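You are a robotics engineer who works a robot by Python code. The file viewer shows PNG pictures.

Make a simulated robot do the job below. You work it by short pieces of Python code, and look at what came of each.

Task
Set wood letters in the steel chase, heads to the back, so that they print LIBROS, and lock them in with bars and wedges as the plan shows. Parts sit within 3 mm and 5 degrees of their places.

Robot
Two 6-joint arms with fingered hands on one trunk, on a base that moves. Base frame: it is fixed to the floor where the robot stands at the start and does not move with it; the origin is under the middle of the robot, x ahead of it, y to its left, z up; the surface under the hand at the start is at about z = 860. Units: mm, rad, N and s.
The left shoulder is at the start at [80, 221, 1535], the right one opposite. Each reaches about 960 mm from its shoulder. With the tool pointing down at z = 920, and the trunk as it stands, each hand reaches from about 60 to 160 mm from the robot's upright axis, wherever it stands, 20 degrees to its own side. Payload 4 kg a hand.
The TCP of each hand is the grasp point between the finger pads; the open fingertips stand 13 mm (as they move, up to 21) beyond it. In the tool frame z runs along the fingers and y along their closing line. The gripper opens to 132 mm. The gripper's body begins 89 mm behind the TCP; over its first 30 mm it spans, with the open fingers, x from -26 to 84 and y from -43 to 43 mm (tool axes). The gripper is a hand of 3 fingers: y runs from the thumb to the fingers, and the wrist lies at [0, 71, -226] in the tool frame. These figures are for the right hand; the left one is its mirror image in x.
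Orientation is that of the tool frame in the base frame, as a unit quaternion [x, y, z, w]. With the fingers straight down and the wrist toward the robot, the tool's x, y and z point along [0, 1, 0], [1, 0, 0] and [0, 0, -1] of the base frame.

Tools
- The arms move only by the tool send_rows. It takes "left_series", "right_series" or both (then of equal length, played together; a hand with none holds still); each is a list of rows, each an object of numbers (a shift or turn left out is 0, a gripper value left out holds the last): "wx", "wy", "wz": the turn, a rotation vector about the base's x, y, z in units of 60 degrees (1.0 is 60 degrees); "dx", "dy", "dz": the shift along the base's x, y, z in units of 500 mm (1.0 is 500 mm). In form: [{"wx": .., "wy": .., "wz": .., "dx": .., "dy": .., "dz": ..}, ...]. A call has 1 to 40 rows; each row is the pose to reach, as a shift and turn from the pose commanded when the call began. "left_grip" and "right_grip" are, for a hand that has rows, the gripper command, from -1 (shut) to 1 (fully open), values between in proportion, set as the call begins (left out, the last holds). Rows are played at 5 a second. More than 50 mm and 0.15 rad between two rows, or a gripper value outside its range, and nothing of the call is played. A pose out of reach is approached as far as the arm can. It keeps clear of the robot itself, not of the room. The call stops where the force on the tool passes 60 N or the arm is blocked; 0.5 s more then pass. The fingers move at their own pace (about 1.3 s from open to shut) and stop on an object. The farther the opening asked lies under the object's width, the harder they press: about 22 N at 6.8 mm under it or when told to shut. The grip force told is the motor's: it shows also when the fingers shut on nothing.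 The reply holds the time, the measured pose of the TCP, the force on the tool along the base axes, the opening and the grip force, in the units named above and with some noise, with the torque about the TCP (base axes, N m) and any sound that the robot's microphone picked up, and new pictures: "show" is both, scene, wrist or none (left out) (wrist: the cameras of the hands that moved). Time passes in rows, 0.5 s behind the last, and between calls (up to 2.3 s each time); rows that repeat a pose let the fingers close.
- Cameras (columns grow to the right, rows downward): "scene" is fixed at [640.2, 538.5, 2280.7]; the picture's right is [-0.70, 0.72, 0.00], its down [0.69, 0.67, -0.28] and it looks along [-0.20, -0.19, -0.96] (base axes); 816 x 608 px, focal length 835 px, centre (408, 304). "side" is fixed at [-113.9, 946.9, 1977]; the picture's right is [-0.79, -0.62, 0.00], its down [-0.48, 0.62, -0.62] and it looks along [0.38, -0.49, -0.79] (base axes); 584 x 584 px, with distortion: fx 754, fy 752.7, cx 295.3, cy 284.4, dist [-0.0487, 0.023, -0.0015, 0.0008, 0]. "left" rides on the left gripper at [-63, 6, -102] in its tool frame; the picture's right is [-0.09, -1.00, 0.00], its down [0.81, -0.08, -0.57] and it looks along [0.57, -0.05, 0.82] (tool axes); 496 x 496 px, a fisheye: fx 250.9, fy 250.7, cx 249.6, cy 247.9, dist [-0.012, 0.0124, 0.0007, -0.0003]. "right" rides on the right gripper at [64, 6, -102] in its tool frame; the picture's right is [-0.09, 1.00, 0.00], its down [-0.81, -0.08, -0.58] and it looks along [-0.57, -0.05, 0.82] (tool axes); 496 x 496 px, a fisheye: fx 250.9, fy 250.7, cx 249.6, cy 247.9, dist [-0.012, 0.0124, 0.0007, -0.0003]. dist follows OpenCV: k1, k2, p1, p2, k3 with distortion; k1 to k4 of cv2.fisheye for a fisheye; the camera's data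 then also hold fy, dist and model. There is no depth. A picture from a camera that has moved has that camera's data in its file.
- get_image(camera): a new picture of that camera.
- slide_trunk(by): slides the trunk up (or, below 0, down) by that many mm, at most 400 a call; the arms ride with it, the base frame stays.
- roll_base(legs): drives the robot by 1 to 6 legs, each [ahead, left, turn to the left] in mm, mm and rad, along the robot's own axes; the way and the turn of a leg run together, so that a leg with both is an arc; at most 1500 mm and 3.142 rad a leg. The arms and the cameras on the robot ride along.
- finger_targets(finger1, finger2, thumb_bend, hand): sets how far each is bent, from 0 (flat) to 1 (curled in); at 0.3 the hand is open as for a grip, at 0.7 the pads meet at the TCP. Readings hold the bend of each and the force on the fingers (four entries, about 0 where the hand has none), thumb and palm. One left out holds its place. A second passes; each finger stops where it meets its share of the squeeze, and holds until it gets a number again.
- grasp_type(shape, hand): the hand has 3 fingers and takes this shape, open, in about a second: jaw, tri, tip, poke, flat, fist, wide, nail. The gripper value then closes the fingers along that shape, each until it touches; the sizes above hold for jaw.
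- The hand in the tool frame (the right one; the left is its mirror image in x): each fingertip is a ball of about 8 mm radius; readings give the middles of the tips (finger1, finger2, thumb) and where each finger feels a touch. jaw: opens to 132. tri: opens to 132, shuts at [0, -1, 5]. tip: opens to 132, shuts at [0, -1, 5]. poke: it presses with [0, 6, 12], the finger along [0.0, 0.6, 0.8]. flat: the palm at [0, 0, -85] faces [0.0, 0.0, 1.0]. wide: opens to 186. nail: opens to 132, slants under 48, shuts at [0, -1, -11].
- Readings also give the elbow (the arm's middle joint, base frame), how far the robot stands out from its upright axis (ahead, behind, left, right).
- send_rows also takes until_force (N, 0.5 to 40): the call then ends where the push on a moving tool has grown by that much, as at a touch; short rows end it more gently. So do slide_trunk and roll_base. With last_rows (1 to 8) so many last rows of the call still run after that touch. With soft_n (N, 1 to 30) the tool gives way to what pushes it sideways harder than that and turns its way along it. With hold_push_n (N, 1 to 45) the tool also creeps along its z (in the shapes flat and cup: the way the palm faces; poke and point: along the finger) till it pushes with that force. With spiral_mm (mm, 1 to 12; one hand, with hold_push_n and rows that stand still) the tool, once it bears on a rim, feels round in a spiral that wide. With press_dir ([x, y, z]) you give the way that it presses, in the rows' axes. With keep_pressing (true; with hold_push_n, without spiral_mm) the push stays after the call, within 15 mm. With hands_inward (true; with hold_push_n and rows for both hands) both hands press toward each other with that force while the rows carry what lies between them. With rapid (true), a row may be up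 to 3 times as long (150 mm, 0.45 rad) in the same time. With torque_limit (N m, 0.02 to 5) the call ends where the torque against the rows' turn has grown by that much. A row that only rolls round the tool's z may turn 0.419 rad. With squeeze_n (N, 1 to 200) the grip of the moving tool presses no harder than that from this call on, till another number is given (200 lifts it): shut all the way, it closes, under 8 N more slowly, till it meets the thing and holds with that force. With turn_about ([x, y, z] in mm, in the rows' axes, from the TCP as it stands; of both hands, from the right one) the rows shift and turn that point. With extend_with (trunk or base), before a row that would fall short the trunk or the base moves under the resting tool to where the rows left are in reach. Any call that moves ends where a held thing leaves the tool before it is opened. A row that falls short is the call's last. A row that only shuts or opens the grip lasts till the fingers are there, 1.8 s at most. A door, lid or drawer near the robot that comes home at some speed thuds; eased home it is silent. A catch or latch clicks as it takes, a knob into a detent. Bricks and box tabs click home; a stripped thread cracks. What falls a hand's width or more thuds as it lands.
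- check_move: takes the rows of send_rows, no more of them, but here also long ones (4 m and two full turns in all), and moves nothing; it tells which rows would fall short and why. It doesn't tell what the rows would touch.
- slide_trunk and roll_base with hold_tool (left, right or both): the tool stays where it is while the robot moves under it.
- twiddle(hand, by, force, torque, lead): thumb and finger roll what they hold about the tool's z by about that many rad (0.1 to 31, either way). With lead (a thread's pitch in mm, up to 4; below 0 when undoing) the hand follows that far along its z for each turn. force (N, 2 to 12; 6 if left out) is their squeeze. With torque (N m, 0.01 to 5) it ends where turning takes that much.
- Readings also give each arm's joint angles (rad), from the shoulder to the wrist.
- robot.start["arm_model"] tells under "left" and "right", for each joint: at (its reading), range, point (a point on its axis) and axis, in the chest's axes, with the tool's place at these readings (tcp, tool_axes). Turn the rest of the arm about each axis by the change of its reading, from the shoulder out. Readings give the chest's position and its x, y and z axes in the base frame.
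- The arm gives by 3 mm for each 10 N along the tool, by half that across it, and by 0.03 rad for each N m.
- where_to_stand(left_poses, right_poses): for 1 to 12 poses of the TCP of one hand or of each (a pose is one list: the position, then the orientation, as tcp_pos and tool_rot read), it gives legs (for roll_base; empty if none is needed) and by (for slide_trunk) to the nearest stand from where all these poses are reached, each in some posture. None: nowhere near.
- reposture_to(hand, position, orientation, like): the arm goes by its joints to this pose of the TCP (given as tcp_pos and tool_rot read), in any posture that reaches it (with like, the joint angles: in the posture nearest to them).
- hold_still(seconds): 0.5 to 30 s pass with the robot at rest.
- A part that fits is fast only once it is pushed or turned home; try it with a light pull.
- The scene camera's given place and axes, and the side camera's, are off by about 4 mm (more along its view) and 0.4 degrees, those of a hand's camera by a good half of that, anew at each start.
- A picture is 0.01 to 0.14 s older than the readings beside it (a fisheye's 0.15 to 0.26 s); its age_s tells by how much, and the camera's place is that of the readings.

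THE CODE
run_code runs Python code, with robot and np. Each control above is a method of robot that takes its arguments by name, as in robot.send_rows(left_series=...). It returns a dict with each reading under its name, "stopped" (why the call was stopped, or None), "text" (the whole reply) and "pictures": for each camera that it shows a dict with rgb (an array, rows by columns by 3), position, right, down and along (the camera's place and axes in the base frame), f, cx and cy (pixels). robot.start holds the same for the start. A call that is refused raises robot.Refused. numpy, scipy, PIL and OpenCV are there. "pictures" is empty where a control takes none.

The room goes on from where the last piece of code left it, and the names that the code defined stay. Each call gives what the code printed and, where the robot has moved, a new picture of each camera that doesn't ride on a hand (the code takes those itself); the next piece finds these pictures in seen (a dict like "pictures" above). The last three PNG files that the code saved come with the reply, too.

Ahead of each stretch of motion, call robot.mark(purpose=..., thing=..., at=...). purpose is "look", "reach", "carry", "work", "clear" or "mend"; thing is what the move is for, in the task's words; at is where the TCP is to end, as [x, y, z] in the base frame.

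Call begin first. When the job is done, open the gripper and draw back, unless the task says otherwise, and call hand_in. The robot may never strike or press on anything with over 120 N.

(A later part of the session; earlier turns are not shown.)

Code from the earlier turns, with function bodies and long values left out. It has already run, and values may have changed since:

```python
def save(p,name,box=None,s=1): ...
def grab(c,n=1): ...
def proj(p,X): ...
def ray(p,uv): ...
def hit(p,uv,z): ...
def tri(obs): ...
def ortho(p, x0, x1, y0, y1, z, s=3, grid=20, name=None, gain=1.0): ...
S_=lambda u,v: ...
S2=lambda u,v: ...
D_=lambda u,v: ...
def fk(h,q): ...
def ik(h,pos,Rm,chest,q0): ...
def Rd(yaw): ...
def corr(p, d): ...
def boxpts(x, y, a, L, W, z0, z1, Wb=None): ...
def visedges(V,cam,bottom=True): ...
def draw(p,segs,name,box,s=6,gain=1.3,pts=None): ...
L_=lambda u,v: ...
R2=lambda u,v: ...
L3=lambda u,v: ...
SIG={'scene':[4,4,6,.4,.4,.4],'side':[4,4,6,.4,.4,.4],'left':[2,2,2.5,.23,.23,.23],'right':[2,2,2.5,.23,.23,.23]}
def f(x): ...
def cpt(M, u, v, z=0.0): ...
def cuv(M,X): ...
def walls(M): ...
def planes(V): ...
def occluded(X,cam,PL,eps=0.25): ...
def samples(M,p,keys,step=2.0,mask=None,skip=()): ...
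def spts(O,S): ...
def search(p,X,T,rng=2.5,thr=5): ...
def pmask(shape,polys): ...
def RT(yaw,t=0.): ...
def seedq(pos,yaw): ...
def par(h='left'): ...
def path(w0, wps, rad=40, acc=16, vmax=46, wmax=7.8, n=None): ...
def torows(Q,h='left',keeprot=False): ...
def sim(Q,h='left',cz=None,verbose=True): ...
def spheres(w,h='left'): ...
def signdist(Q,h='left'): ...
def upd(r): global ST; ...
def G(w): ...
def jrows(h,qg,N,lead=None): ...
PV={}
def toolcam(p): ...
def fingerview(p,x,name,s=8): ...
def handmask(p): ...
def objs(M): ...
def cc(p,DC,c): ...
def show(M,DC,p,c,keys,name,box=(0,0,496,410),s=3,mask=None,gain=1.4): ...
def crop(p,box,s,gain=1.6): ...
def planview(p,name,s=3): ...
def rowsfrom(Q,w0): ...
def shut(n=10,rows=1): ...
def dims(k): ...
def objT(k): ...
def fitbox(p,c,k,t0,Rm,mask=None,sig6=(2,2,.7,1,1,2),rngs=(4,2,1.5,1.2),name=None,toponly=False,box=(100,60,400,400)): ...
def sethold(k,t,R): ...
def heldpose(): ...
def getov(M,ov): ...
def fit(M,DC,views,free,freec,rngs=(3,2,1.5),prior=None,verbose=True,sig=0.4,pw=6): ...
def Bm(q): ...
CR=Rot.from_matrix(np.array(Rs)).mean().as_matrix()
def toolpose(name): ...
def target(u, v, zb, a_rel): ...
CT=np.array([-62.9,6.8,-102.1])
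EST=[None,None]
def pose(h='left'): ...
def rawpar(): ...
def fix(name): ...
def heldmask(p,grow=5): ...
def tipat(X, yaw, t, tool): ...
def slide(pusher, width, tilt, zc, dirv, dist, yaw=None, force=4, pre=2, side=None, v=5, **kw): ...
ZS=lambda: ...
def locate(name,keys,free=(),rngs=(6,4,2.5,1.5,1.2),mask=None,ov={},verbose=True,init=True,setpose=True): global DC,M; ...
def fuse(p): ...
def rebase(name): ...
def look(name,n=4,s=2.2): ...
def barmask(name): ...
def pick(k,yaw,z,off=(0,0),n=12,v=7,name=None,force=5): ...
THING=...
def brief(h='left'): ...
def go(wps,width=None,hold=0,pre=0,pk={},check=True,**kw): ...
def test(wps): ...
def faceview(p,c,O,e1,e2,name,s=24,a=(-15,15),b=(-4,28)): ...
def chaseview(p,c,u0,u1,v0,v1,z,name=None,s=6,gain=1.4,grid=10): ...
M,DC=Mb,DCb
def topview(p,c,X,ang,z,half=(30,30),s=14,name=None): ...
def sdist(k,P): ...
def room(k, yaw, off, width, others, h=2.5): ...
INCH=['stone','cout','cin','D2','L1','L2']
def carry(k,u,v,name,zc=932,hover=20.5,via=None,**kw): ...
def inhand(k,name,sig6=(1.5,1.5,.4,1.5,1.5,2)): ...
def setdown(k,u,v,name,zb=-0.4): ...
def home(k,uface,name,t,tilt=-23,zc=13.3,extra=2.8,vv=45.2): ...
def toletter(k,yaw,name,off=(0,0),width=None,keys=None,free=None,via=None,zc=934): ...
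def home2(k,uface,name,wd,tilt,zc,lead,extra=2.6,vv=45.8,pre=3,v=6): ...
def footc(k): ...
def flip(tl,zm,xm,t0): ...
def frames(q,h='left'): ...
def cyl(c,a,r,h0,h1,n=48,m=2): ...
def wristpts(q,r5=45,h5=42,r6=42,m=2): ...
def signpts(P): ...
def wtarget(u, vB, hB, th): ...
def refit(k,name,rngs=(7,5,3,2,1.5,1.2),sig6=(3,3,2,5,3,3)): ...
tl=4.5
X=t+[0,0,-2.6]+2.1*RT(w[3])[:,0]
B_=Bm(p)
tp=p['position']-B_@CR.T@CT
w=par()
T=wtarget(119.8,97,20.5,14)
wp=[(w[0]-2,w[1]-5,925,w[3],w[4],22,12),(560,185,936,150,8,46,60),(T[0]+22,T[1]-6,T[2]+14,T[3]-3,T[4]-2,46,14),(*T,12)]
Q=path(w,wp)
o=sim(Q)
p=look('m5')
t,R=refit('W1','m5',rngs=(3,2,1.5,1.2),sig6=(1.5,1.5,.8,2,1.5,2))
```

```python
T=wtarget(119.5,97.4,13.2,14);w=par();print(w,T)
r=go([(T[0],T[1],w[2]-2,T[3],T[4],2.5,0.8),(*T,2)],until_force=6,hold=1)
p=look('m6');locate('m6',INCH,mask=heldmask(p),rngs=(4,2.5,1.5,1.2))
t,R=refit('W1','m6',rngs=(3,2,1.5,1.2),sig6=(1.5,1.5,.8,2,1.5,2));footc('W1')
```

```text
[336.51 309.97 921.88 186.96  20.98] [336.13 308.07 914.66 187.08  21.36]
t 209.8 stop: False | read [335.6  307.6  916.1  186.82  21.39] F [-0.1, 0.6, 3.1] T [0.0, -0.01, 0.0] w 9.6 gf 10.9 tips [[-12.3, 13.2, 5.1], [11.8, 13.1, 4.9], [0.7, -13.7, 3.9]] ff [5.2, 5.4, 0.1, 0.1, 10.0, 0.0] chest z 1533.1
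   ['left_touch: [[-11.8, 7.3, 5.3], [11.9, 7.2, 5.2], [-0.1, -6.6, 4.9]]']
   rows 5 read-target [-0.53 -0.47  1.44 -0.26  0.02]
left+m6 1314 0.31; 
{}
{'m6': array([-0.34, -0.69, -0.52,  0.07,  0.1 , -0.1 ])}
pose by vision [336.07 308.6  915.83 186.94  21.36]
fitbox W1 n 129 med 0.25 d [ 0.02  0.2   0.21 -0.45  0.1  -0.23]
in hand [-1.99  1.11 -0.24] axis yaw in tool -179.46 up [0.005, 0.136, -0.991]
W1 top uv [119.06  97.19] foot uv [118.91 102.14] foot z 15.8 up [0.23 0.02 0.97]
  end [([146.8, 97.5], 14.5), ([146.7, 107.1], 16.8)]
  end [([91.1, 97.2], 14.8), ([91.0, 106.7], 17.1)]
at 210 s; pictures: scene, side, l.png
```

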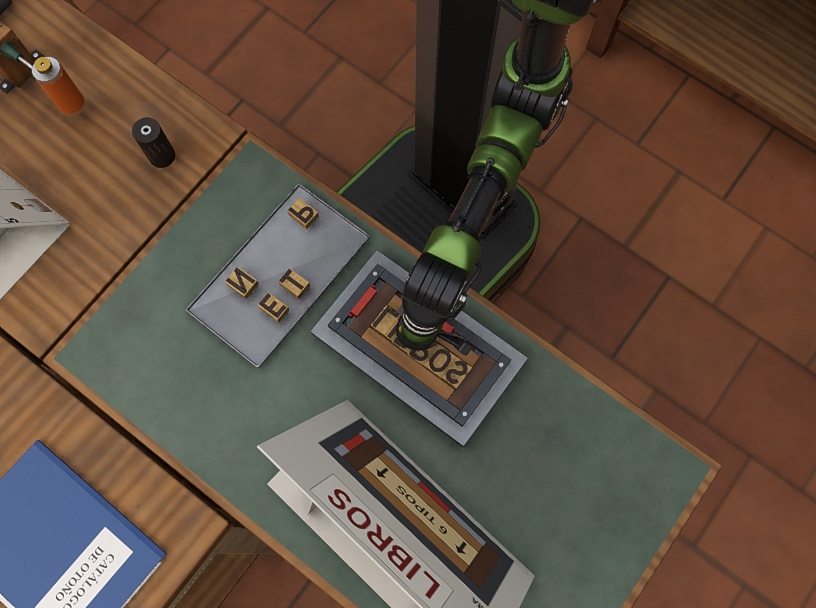

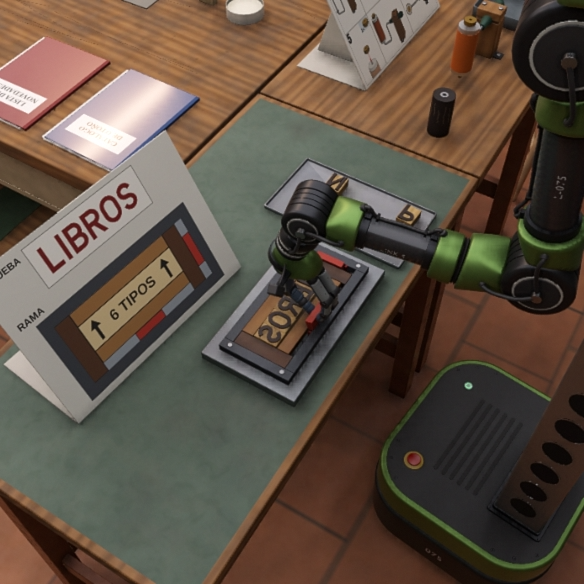

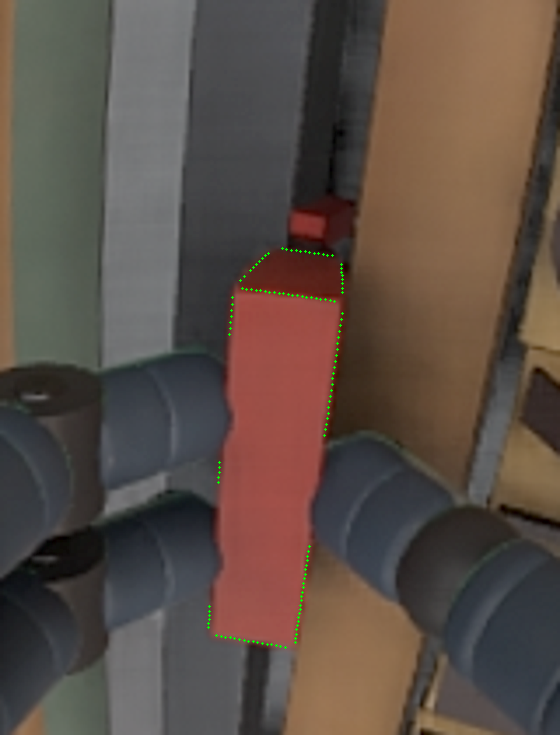

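```python
EST[0][2]-=1.8
wp=[(*wtarget(119.4,v,h,th),2.0,0.5) for v,h,th in [(95.0,13.1,12),(92.8,12.8,7),(91.0,12.5,3),(92.5,12.4,1.8)]]
print(par(),np.array(wp)[:,:5])
robot.mark(purpose='work',thing=THING['W1'],at=np.round(wp[-1][:3]).tolist())
Q=path(par(),wp);print(len(Q));print(Q)
```

```text
[336.07 308.6  914.03 186.94  21.36] [[337.92 308.41 914.33 187.28  19.81]
 [338.28 308.43 914.   187.26  14.81]
 [338.62 308.46 913.56 187.25  10.81]
 [336.69 308.23 913.4  187.24   9.61]]
35
[[336.46 308.56 914.09 187.01  21.03]
 [336.85 308.52 914.16 187.08  20.71]
 [337.24 308.48 914.22 187.16  20.38]
 [337.63 308.44 914.29 187.23  20.05]
 [337.92 308.41 914.33 187.28  19.72]
 [337.95 308.41 914.3  187.28  19.38]
 [337.97 308.41 914.28 187.28  19.04]
 [338.   308.42 914.26 187.28  18.71]
 [338.02 308.42 914.24 187.28  18.37]
 [338.05 308.42 914.22 187.28  18.03]
 [338.07 308.42 914.19 187.27  17.69]
 [338.09 308.42 914.17 187.27  17.36]
 [338.12 308.42 914.15 187.27  17.02]
 [338.14 308.42 914.13 187.27  16.68]
 [338.17 308.43 914.1  187.27  16.35]
 [338.19 308.43 914.08 187.27  16.01]
 [338.22 308.43 914.06 187.27  15.67]
 [338.24 308.43 914.04 187.27  15.34]
 [338.27 308.43 914.01 187.27  15.  ]
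 [338.29 308.43 913.99 187.26  14.66]
 [338.32 308.44 913.95 187.26  14.33]
 [338.35 308.44 913.91 187.26  13.99]
 [338.38 308.44 913.87 187.26  13.65]
 [338.41 308.44 913.84 187.26  13.32]
 [338.43 308.44 913.8  187.26  12.98]
 [338.46 308.45 913.76 187.26  12.64]
 [338.49 308.45 913.73 187.25  12.3 ]
 [338.52 308.45 913.69 187.25  11.97]
 [338.55 308.45 913.65 187.25  11.63]
 [338.57 308.45 913.61 187.25  11.29]
 [338.6  308.46 913.58 187.25  10.96]
 [338.31 308.42 913.54 187.25  10.62]
 [337.77 308.36 913.49 187.25  10.28]
 [337.23 308.29 913.45 187.24   9.95]
 [336.69 308.23 913.4  187.24   9.61]]
at 210 s; pictures: none, as the robot has not moved
```

```python
wp=[(*wtarget(119.4,v,h,th),sp,0.3) for v,h,th,sp in [(95.0,13.1,12,4),(92.8,12.8,7,10),(90.8,12.5,3,9),(90.8,12.5,2.7,1.5),(92.4,12.4,1.8,3)]]
print(len(path(par(),wp)))
r=go(wp,until_force=8)
p=look('m7');K2=[k for k in INCH if k not in ('L2','S','O','R','B','I','L')]
locate('m7',K2,mask=heldmask(p),rngs=(4,2.5,1.5,1.2))
t,R=refit('W1','m7',rngs=(4,3,2,1.5,1.2),sig6=(1.5,1.5,.8,3,1.5,2));footc('W1')
chaseview(p,'left+m7',15,215,10,120,15.6,'a.png',s=6,gain=1.8,grid=10);
```

```text
12
t 212.7 stop: False | read [336.5  307.3  914.8  187.2    9.54] F [0.4, 0.4, 0.0] T [-0.02, 0.0, 0.02] w 9.7 gf 11.0 tips [[-12.3, 13.2, 5.1], [11.8, 13.1, 4.9], [0.7, -13.7, 3.9]] ff [5.4, 5.5, 0.1, 0.1, 10.7, 0.0] chest z 1533.0
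   ['left_touch: [[-11.2, 7.3, 4.3], [12.0, 7.1, 4.1], [0.0, -6.6, 4.9]]']
   rows 12 read-target [-0.29 -0.94  1.4  -0.04 -0.07]
left+m7 681 0.25; 
{}
{'m7': array([-0.22, -0.46, -0.17,  0.11,  0.  , -0.02])}
pose by vision [336.47 307.17 914.45 187.18   9.57]
fitbox W1 n 128 med 0.26 d [ 0.08 -0.37  0.22  1.47 -0.3   0.25]
in hand [-2.06  0.78 -0.51] axis yaw in tool -179.75 up [0.01, 0.11, -0.994]
W1 top uv [120.44  96.71] foot uv [120.41  97.9 ] foot z 13.8 up [0.06 0.01 1.  ]
  end [([148.2, 92.9], 13.5), ([148.3, 102.7], 14.0)]
  end [([92.5, 93.1], 13.6), ([92.6, 102.9], 14.1)]
at 213 s; pictures: scene, side, l.png, a.png
```

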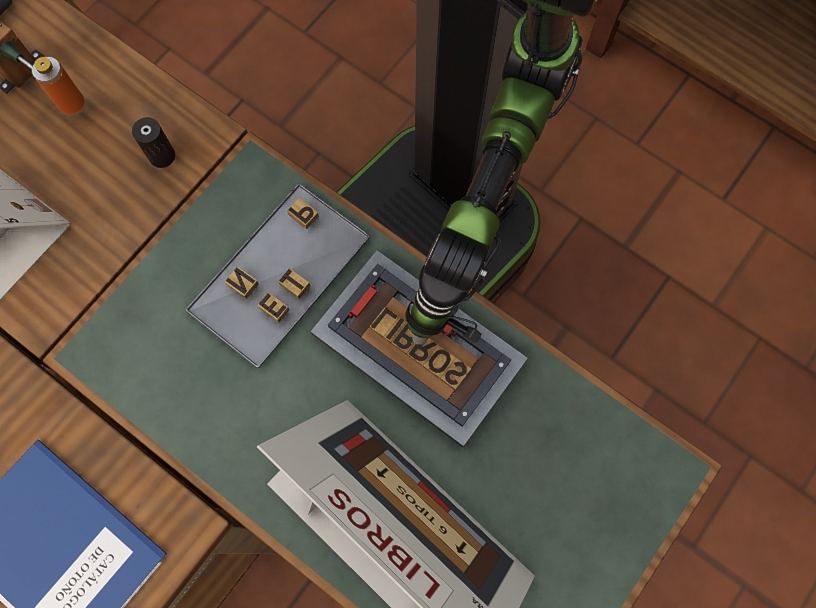

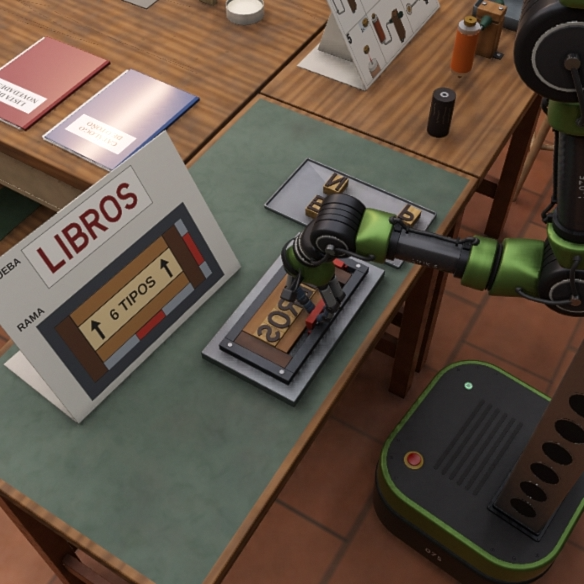

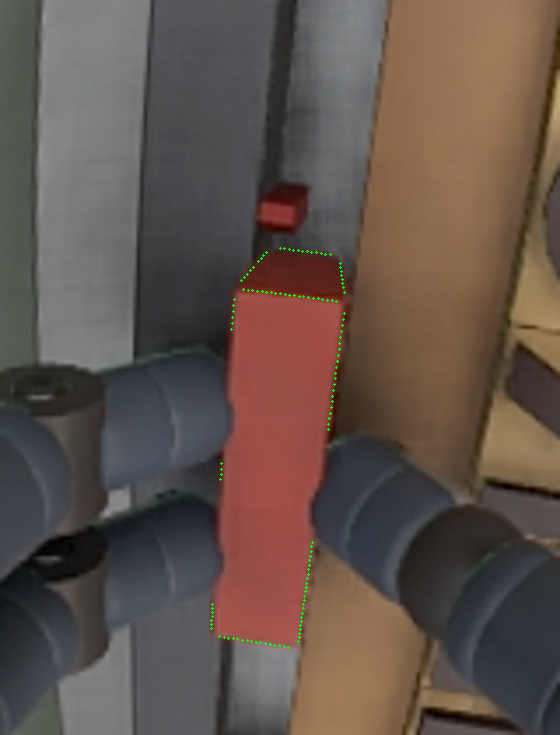

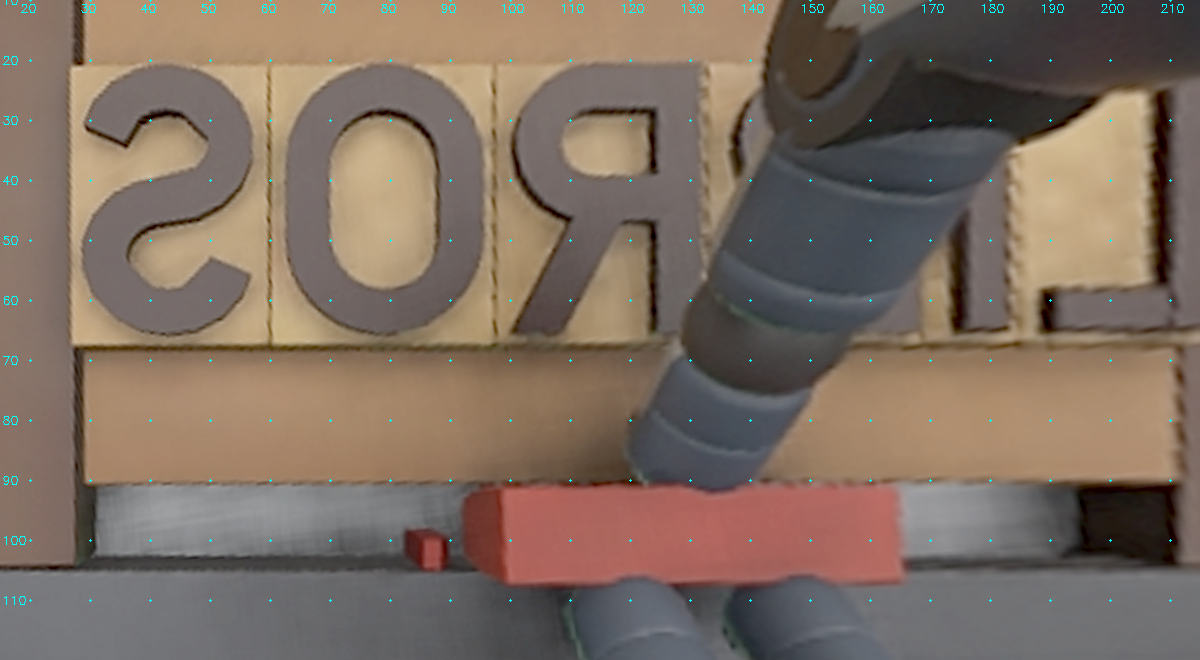

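```python
w=par();yaw=M['ca']+180;toolF=np.array([0,1+8.0,5.2])
H1=tipat(cpt(M,120.0,97.8,ZS()+41),yaw,7.5,toolF);print(w,H1)
robot.mark(purpose='work',thing=THING['W1'],at=(H1[:3]-[0,0,12]).round().tolist())
r=go([(w[0]+0.5,w[1],H1[2]-1,w[3],w[4],10,4),(*H1,10)],width=21,pre=3)
p=look('m8');c=cpt(M,120.3,97.8);M.update(W1x=c[0],W1y=c[1],W1a=M['ca']+90,W1z=1.,W1h=0.)
c=cpt(M,119.4,79.4);M.update(L2x=c[0],L2y=c[1],L2a=M['ca']+90)
for k in 'SORBIL':
    u=cuv(M,[M[k+'x'],M[k+'y']])[0];c=cpt(M,u,45.4);M[k+'x'],M[k+'y']=c[:2]
locate('m8',K2,rngs=(4,2.5,1.5,1.2))
locate('m8',INCH+['W1'],['W1x','W1y','W1a','L2x','L2y','L2a'],rngs=(4,3,2,1.2),init=False);print(cuv(M,[M['W1x'],M['W1y']]),M['W1a']-M['ca'],cuv(M,[M['L2x'],M['L2y']]),M['L2a']-M['ca'])
show(M,DC,p,'left+m8',INCH+['W1'],'l.png',s=2.6,mask=handmask(p))
```

```text
[336.47 307.17 914.45 187.18   9.57] [343.93 310.56 925.17 186.65   7.5 ]
t 214.3 stop: False | read [346.   310.2  925.5  186.51   7.89] F [0.2, 0.8, -0.2] T [0.0, -0.04, 0.0] w 20.1 gf 0.0 tips [[-12.0, 18.0, 5.3], [11.6, 17.5, 4.8], [-0.1, -19.3, 4.2]] ff [0.1, 0.0, 0.0, 0.0, 0.1, 0.1] chest z 1533.0
   rows 6 read-target [ 2.07 -0.36  0.33 -0.14  0.39]
left+m8 790 0.24; 
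{}
{'m8': array([-1.9 ,  0.16, -0.06,  0.08,  0.  , -0.12])}
pose by vision [343.82 309.92 925.36 186.62   7.94]
left+m8 1633 0.27; 
{'W1x': 334.06, 'W1y': 309.89, 'W1a': 97.03, 'L2x': 352.29, 'L2y': 311.89, 'L2a': 96.77}
{'m8': array([-1.95,  0.1 , -0.13,  0.08, -0.02, -0.1 ])}
pose by vision [343.72 309.99 925.4  186.59   7.94]
[119.52  98.08] 90.37982340797281 [119.65  79.74] 90.1140213719877
at 214 s; pictures: scene, side, l.png
```

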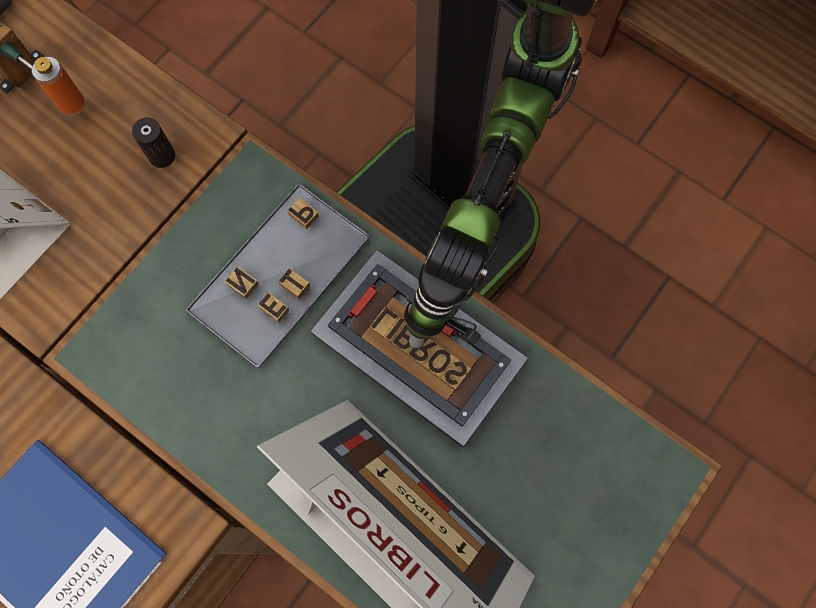

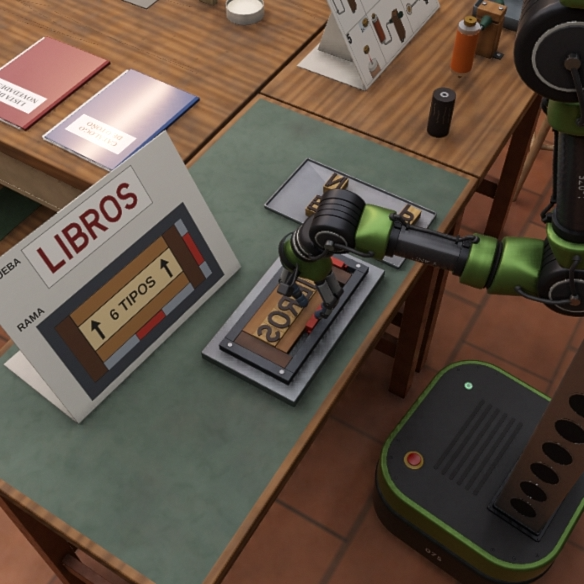

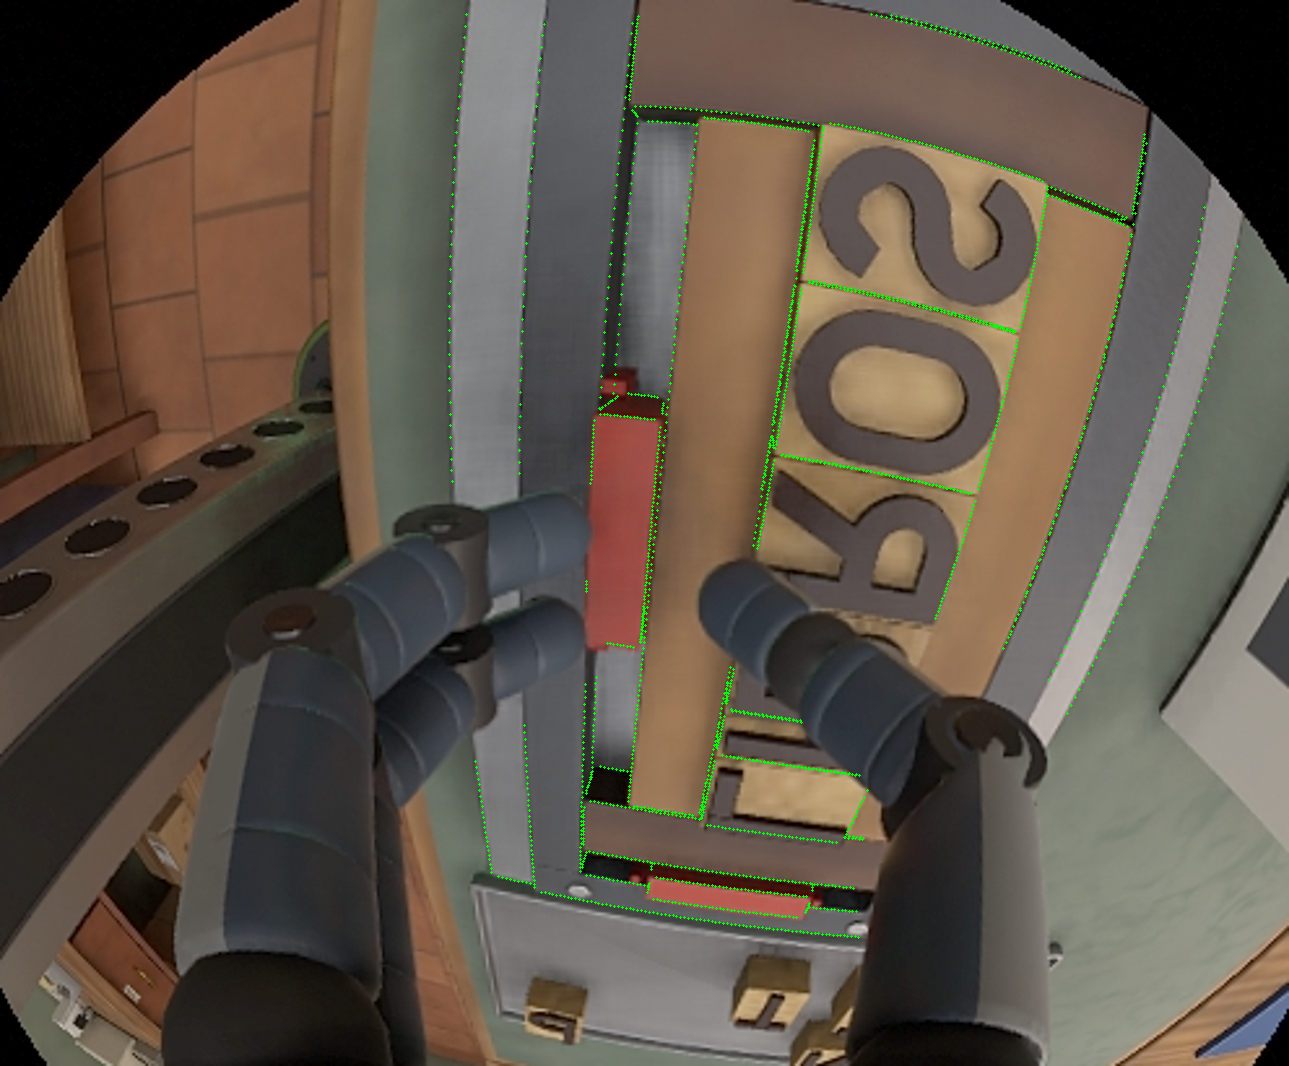

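```python
H2=tipat(cpt(M,119.6,98.0,ZS()+21.1+8.2-5.0),yaw,6.8,toolF);print(H2)
r=go([(*H2,3.5)],width=2.5,pre=1,until_force=9)
p=look('m9');locate('m9',INCH,rngs=(4,2.5,1.5,1.2))
p0,Rc=pose();print('finger centre',cuv(M,p0+Rc@toolF),(p0+Rc@toolF)[2]-ZS())
show(M,DC,p,'left+m9',INCH+['W1'],'l.png',s=2.6,mask=handmask(p))
```

```text
[343.63 310.93 908.58 186.65   6.8 ]
t 217.1 stop: True | read [345.3 309.9 913.6 186.5   6.5] F [2.2, -0.6, 2.3] T [-0.03, 0.0, 0.0] w 0.2 gf 10.1 tips [[-12.1, 3.0, 3.9], [11.1, 2.6, 3.5], [-0.2, -3.3, 2.3]] ff [0.0, 0.1, 0.1, 0.0, 0.0, 0.0] chest z 1532.9
   ['heard: snap', "stopped in row 6 (left hand): the force on the tool changed by as much as was asked; the commanded pose now lies on the row's line, as far along as the tool got"]
   rows 6 read-target [ 1.67 -1.03  5.02 -0.15 -0.3 ]
left+m9 1370 0.28; 
{}
{'m9': array([-0.36, -0.85, -0.51,  0.05,  0.03,  0.  ])}
pose by vision [345.75 311.13 912.87 186.53   6.53]
finger centre [119.64  95.86] 28.537433299129134
at 217 s; pictures: scene, side, l.png
```

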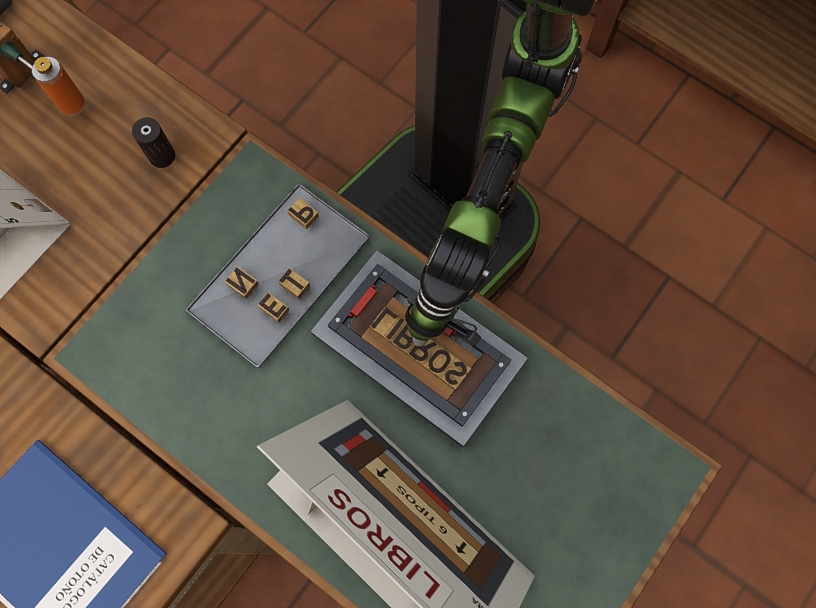

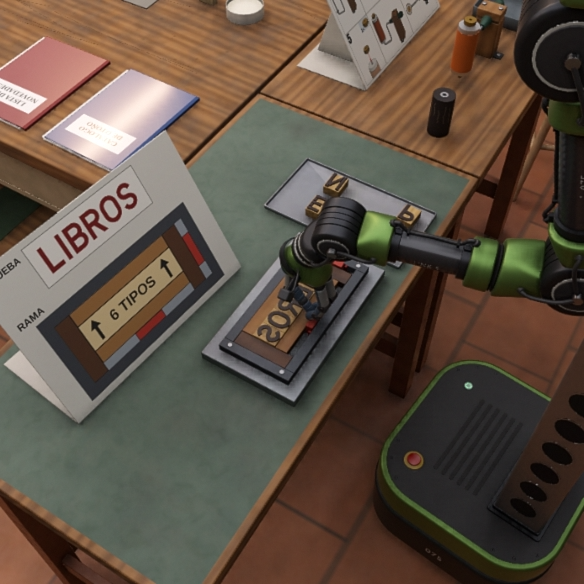

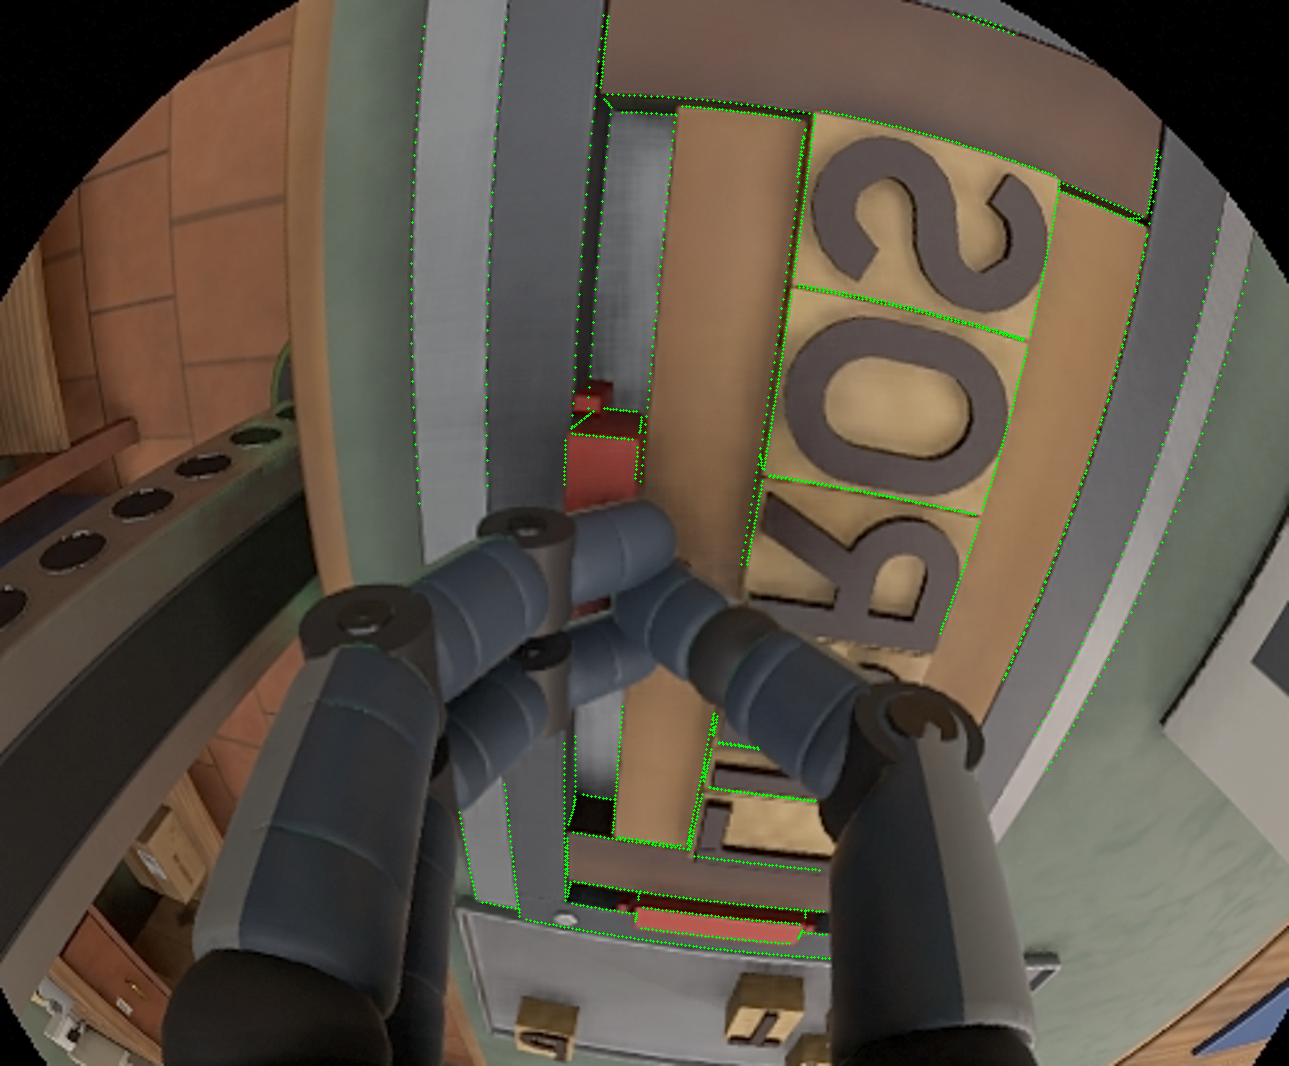

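```python
w=par();robot.mark(purpose='clear',thing=THING['W1'],at=[round(w[0]+14),round(w[1]),960])
r=go([(w[0],w[1],w[2]+10,w[3],w[4]+1.5,10,5),(w[0]+14,w[1]-2,960,w[3]-3,12,25)])
p=look('n1');INCH.append('W1')
locate('n1',INCH,rngs=(4,2.5,1.5,1.2))
show(M,DC,p,'left+n1',INCH,'l.png',s=2.6,mask=handmask(p))
chaseview(p,'left+n1',-25,275,-25,130,17,'a.png',s=4.2,gain=1.6,grid=20);
```

```text
t 218.3 stop: False | read [356.6  309.7  959.6  183.48  12.02] F [0.1, 0.0, -0.2] T [-0.01, -0.01, -0.03] w 0.2 gf 11.2 tips [[-12.1, 3.0, 3.9], [11.1, 2.6, 3.5], [0.0, -2.2, 1.6]] ff [0.0, 0.0, 0.0, 0.1, 0.0, 0.0] chest z 1533.0
   rows 4 read-target [-3.15  0.57 -0.4  -0.04  0.02]
left+n1 1552 0.26; 
{}
{'n1': array([ 0.01, -0.01,  0.57,  0.13,  0.09, -0.07])}
pose by vision [357.47 309.89 959.19 183.56  12.06]
at 218 s; pictures: scene, side, l.png, a.png
```

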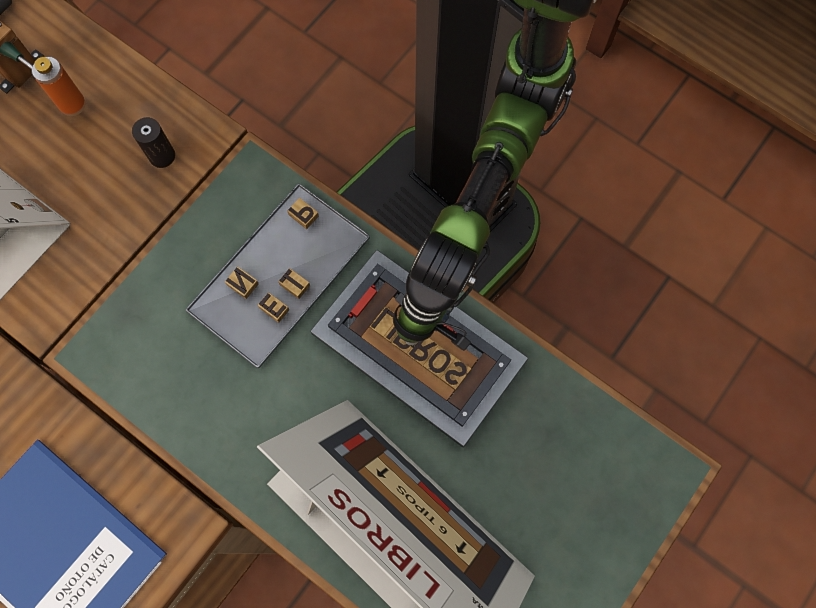

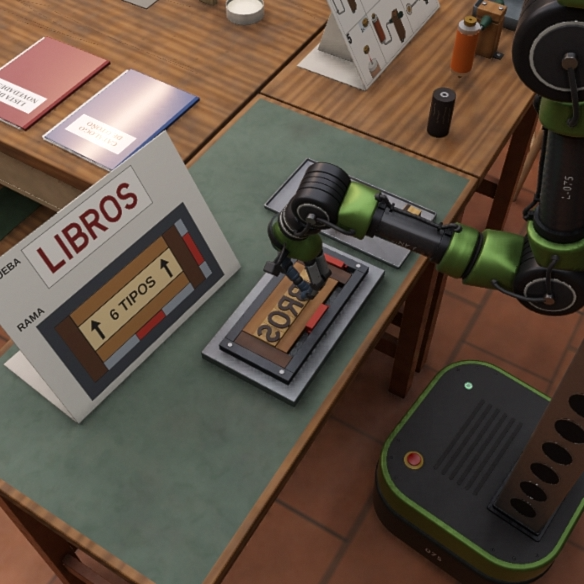

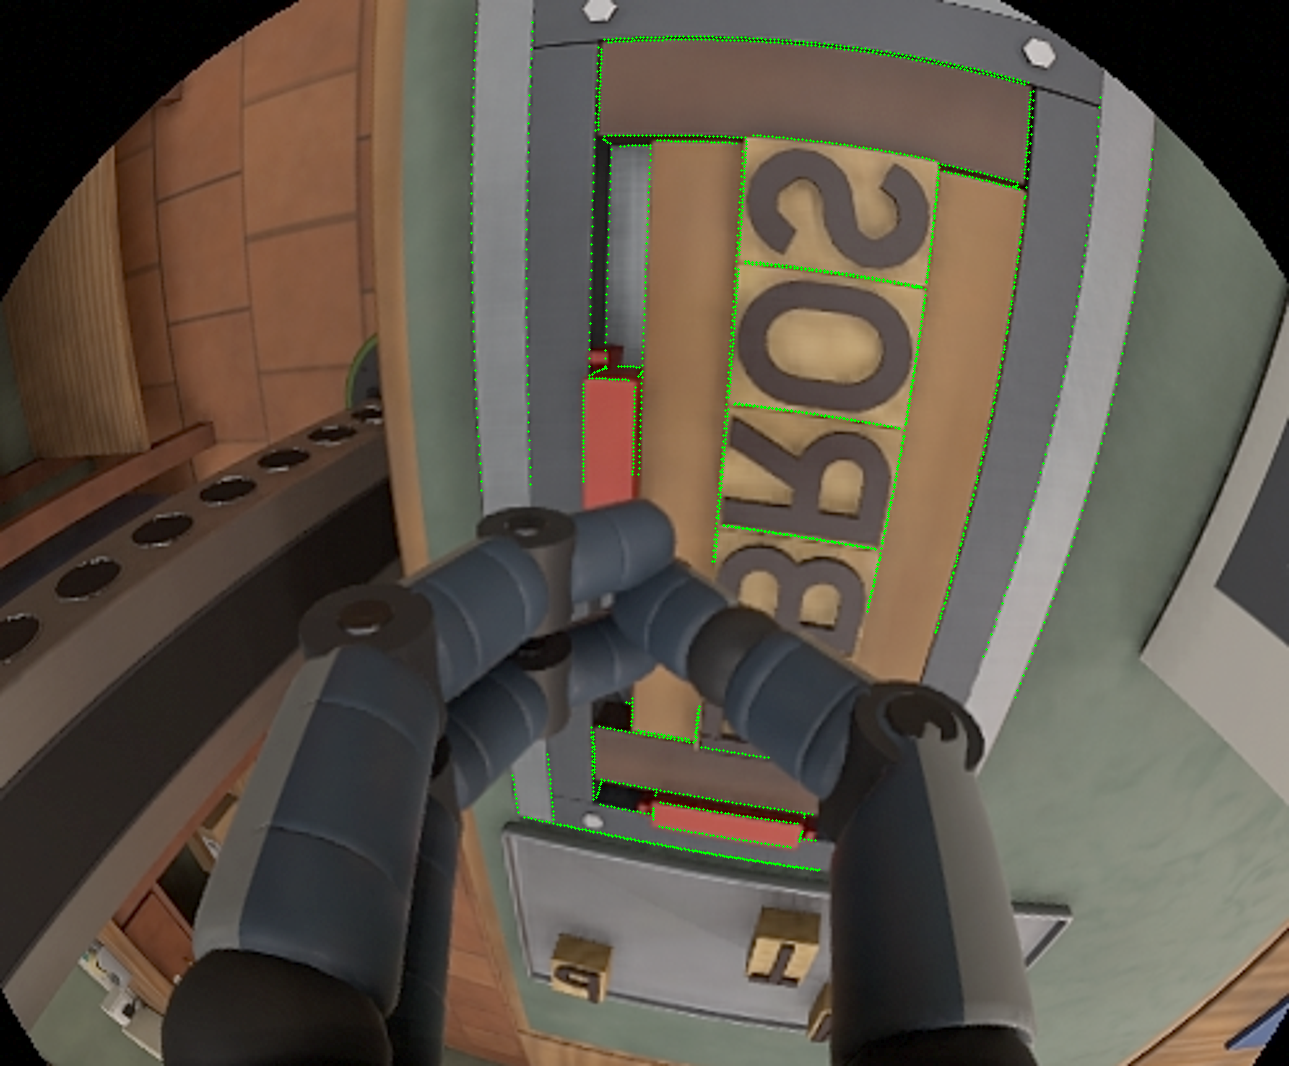

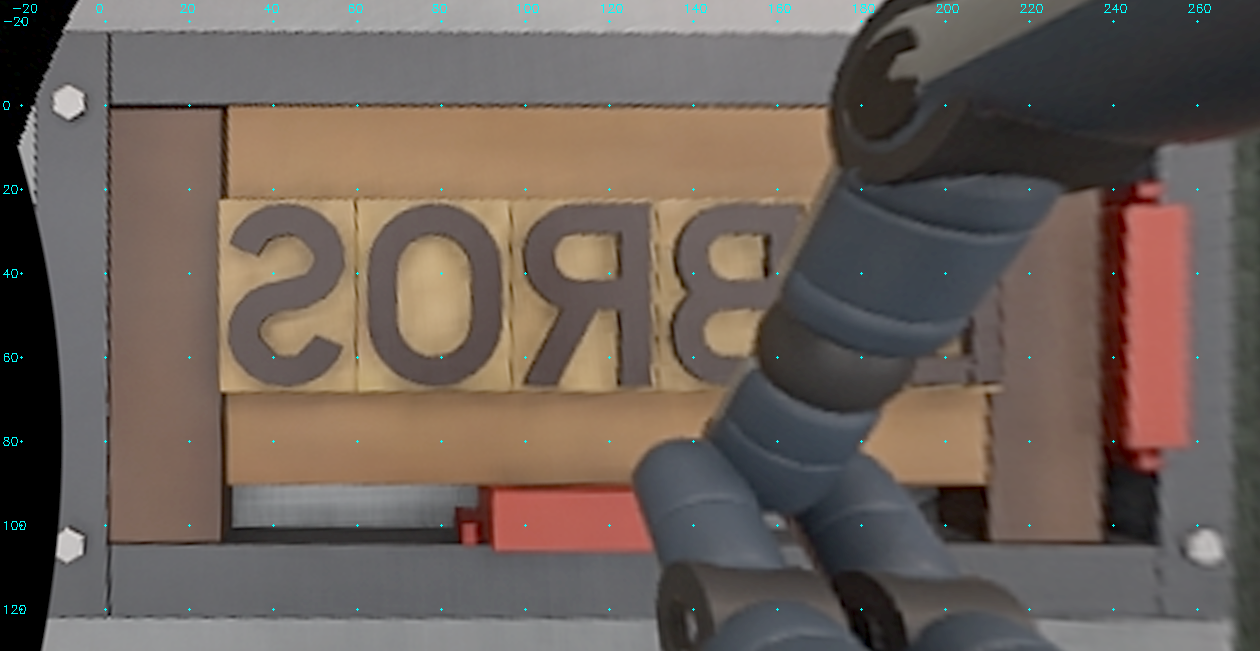

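```python
w=par();wp=[(375,250,1050,165,10,40)]
Q=path(w,wp);print(signdist(Q),robot.check_move(left_series=torows(Q))['text'].split('\n')[0])
robot.mark(purpose='clear',thing='chase',at=[375,250,1050])
r=go(wp,left_grip=1.0,hold=2)
p=look('n2');locate('n2',INCH,rngs=(5,3,2,1.2))
parts=['D2','L1','S','O','R','B','I','L','L2','D1','W1','W2']
Mf,Df=fit(M,DC,[(PV[n],'left+'+n,INCH,handmask(PV[n]),{}) for n in ('n1','n2')],[k+c for k in parts for c in 'xya']+['W1h','W2h'],['n1','n2'],rngs=(2.5,1.5,1.2),pw=4,verbose=False)
for k in parts: print(k,cuv(Mf,[Mf[k+'x'],Mf[k+'y']]),'yaw %.1f'%((Mf[k+'a']-Mf['ca']+45)%90-45),'lift',round(Mf.get(k+'h',0),1))
chaseview(p,'left+n2',-25,275,-25,130,17,'a.png',s=4.2,gain=1.6,grid=20)
show(Mf,Df,p,'left+n2',INCH,'l.png',s=2.4,mask=handmask(p))
```

```text
118.12729147345459 every row is in reach
t 219.8 stop: False | read [ 374.9   248.8  1049.2   165.23    9.82] F [0.2, -0.5, 0.7] T [0.03, -0.01, -0.01] w 131.3 gf 0.1 tips [[-12.1, 74.2, 5.5], [11.4, 73.8, 4.7], [-0.2, -74.6, 4.1]] ff [0.0, 0.0, 0.1, 0.1, 0.0, 0.0] chest z 1533.0
   ['left_mean force: [-0.11, -0.21, 0.36]']
   rows 7 read-target [-0.1  -1.2  -0.8   0.23 -0.18]
left+n2 1718 0.30; 
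{}
{'n2': array([ 0.23, -0.29, -0.47,  0.08,  0.03, -0.06])}
pose by vision [ 375.99  249.57 1049.21  165.29    9.88]
D2 [14.19 52.36] yaw -0.0 lift 0
L1 [119.88  11.44] yaw -0.2 lift 0
S [43.7  45.48] yaw 0.3 lift 0.0
O [77.45 45.38] yaw 0.2 lift 0
R [112.48  45.38] yaw 0.4 lift 0
B [146.42  45.18] yaw 0.7 lift 0
I [171.62  44.96] yaw 0.8 lift 0
L [194.3   44.63] yaw 1.7 lift 0
L2 [119.76  79.14] yaw 0.3 lift 0
D1 [224.93  52.19] yaw 0.4 lift 0
W1 [119.51  97.85] yaw -0.2 lift 0.2
W2 [245.4   52.53] yaw 0.5 lift 0.5
at 220 s; pictures: scene, side, a.png, l.png
```

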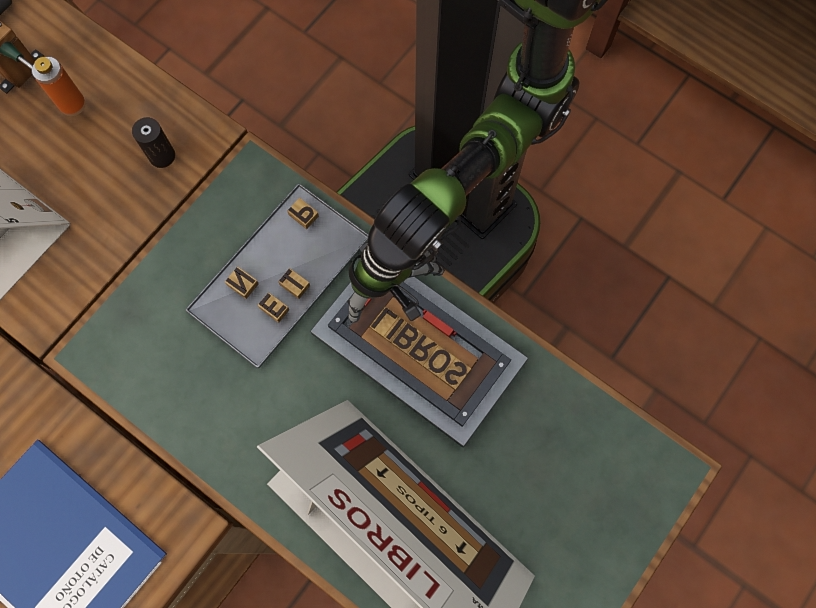

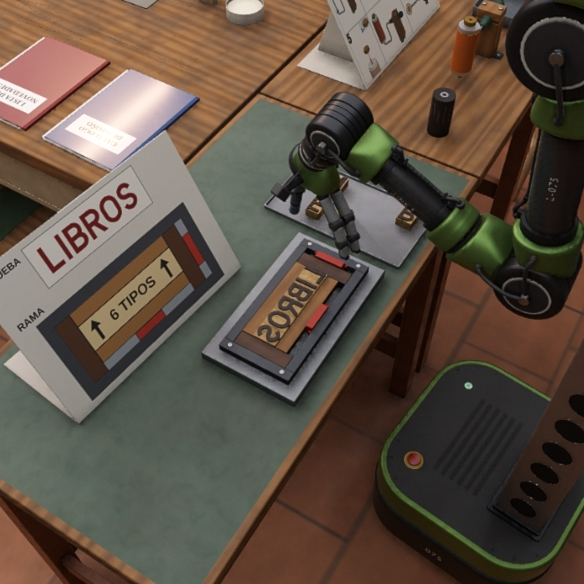

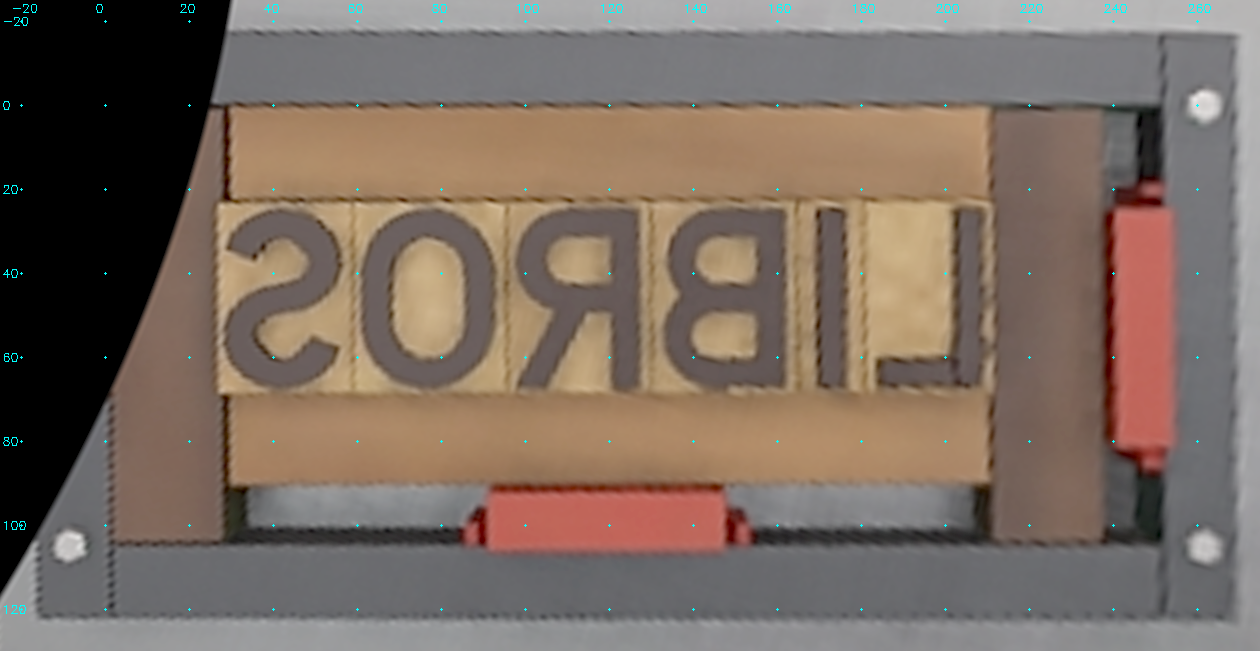

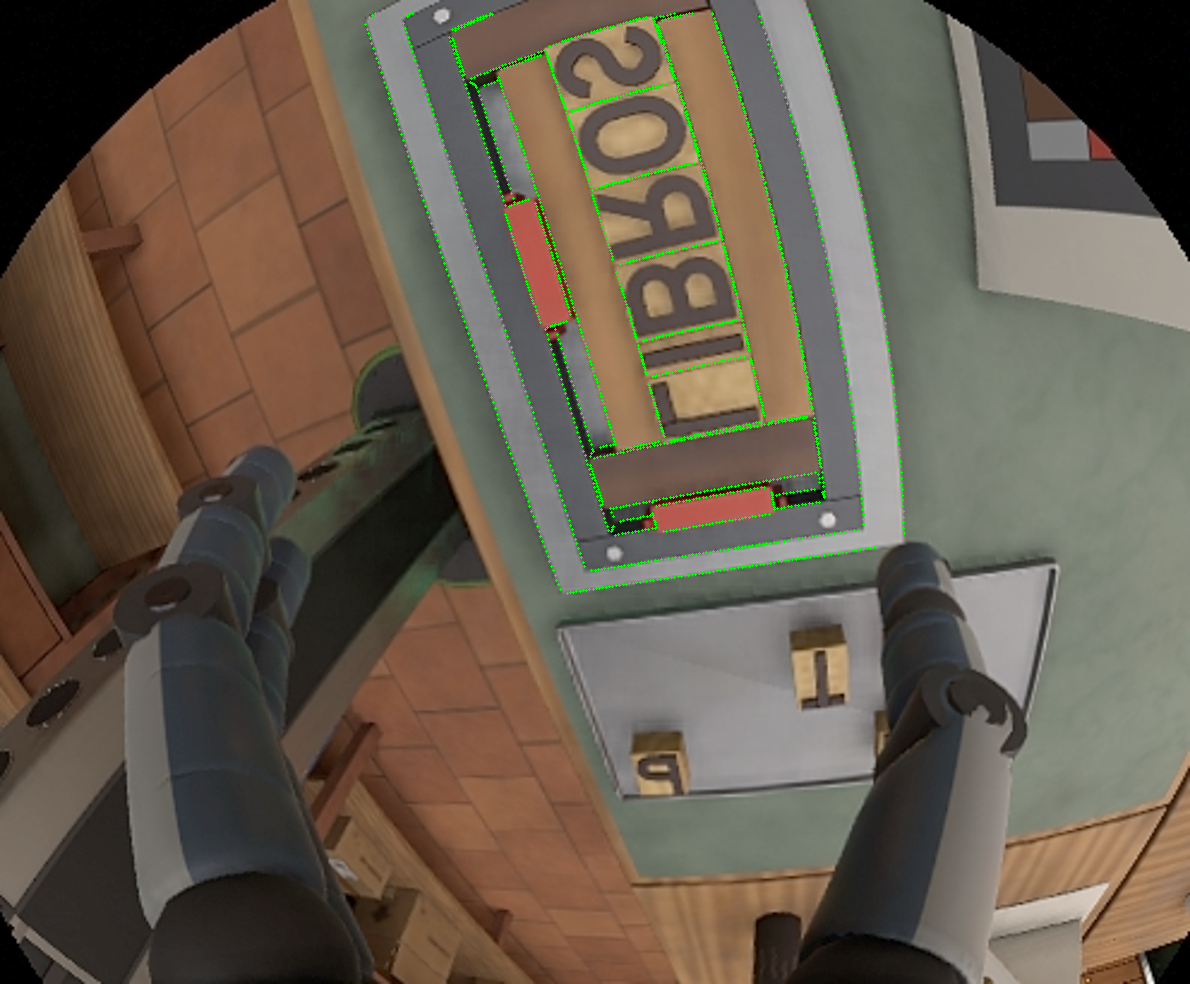

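Request:
hand_in()

```text
Handed in.
```

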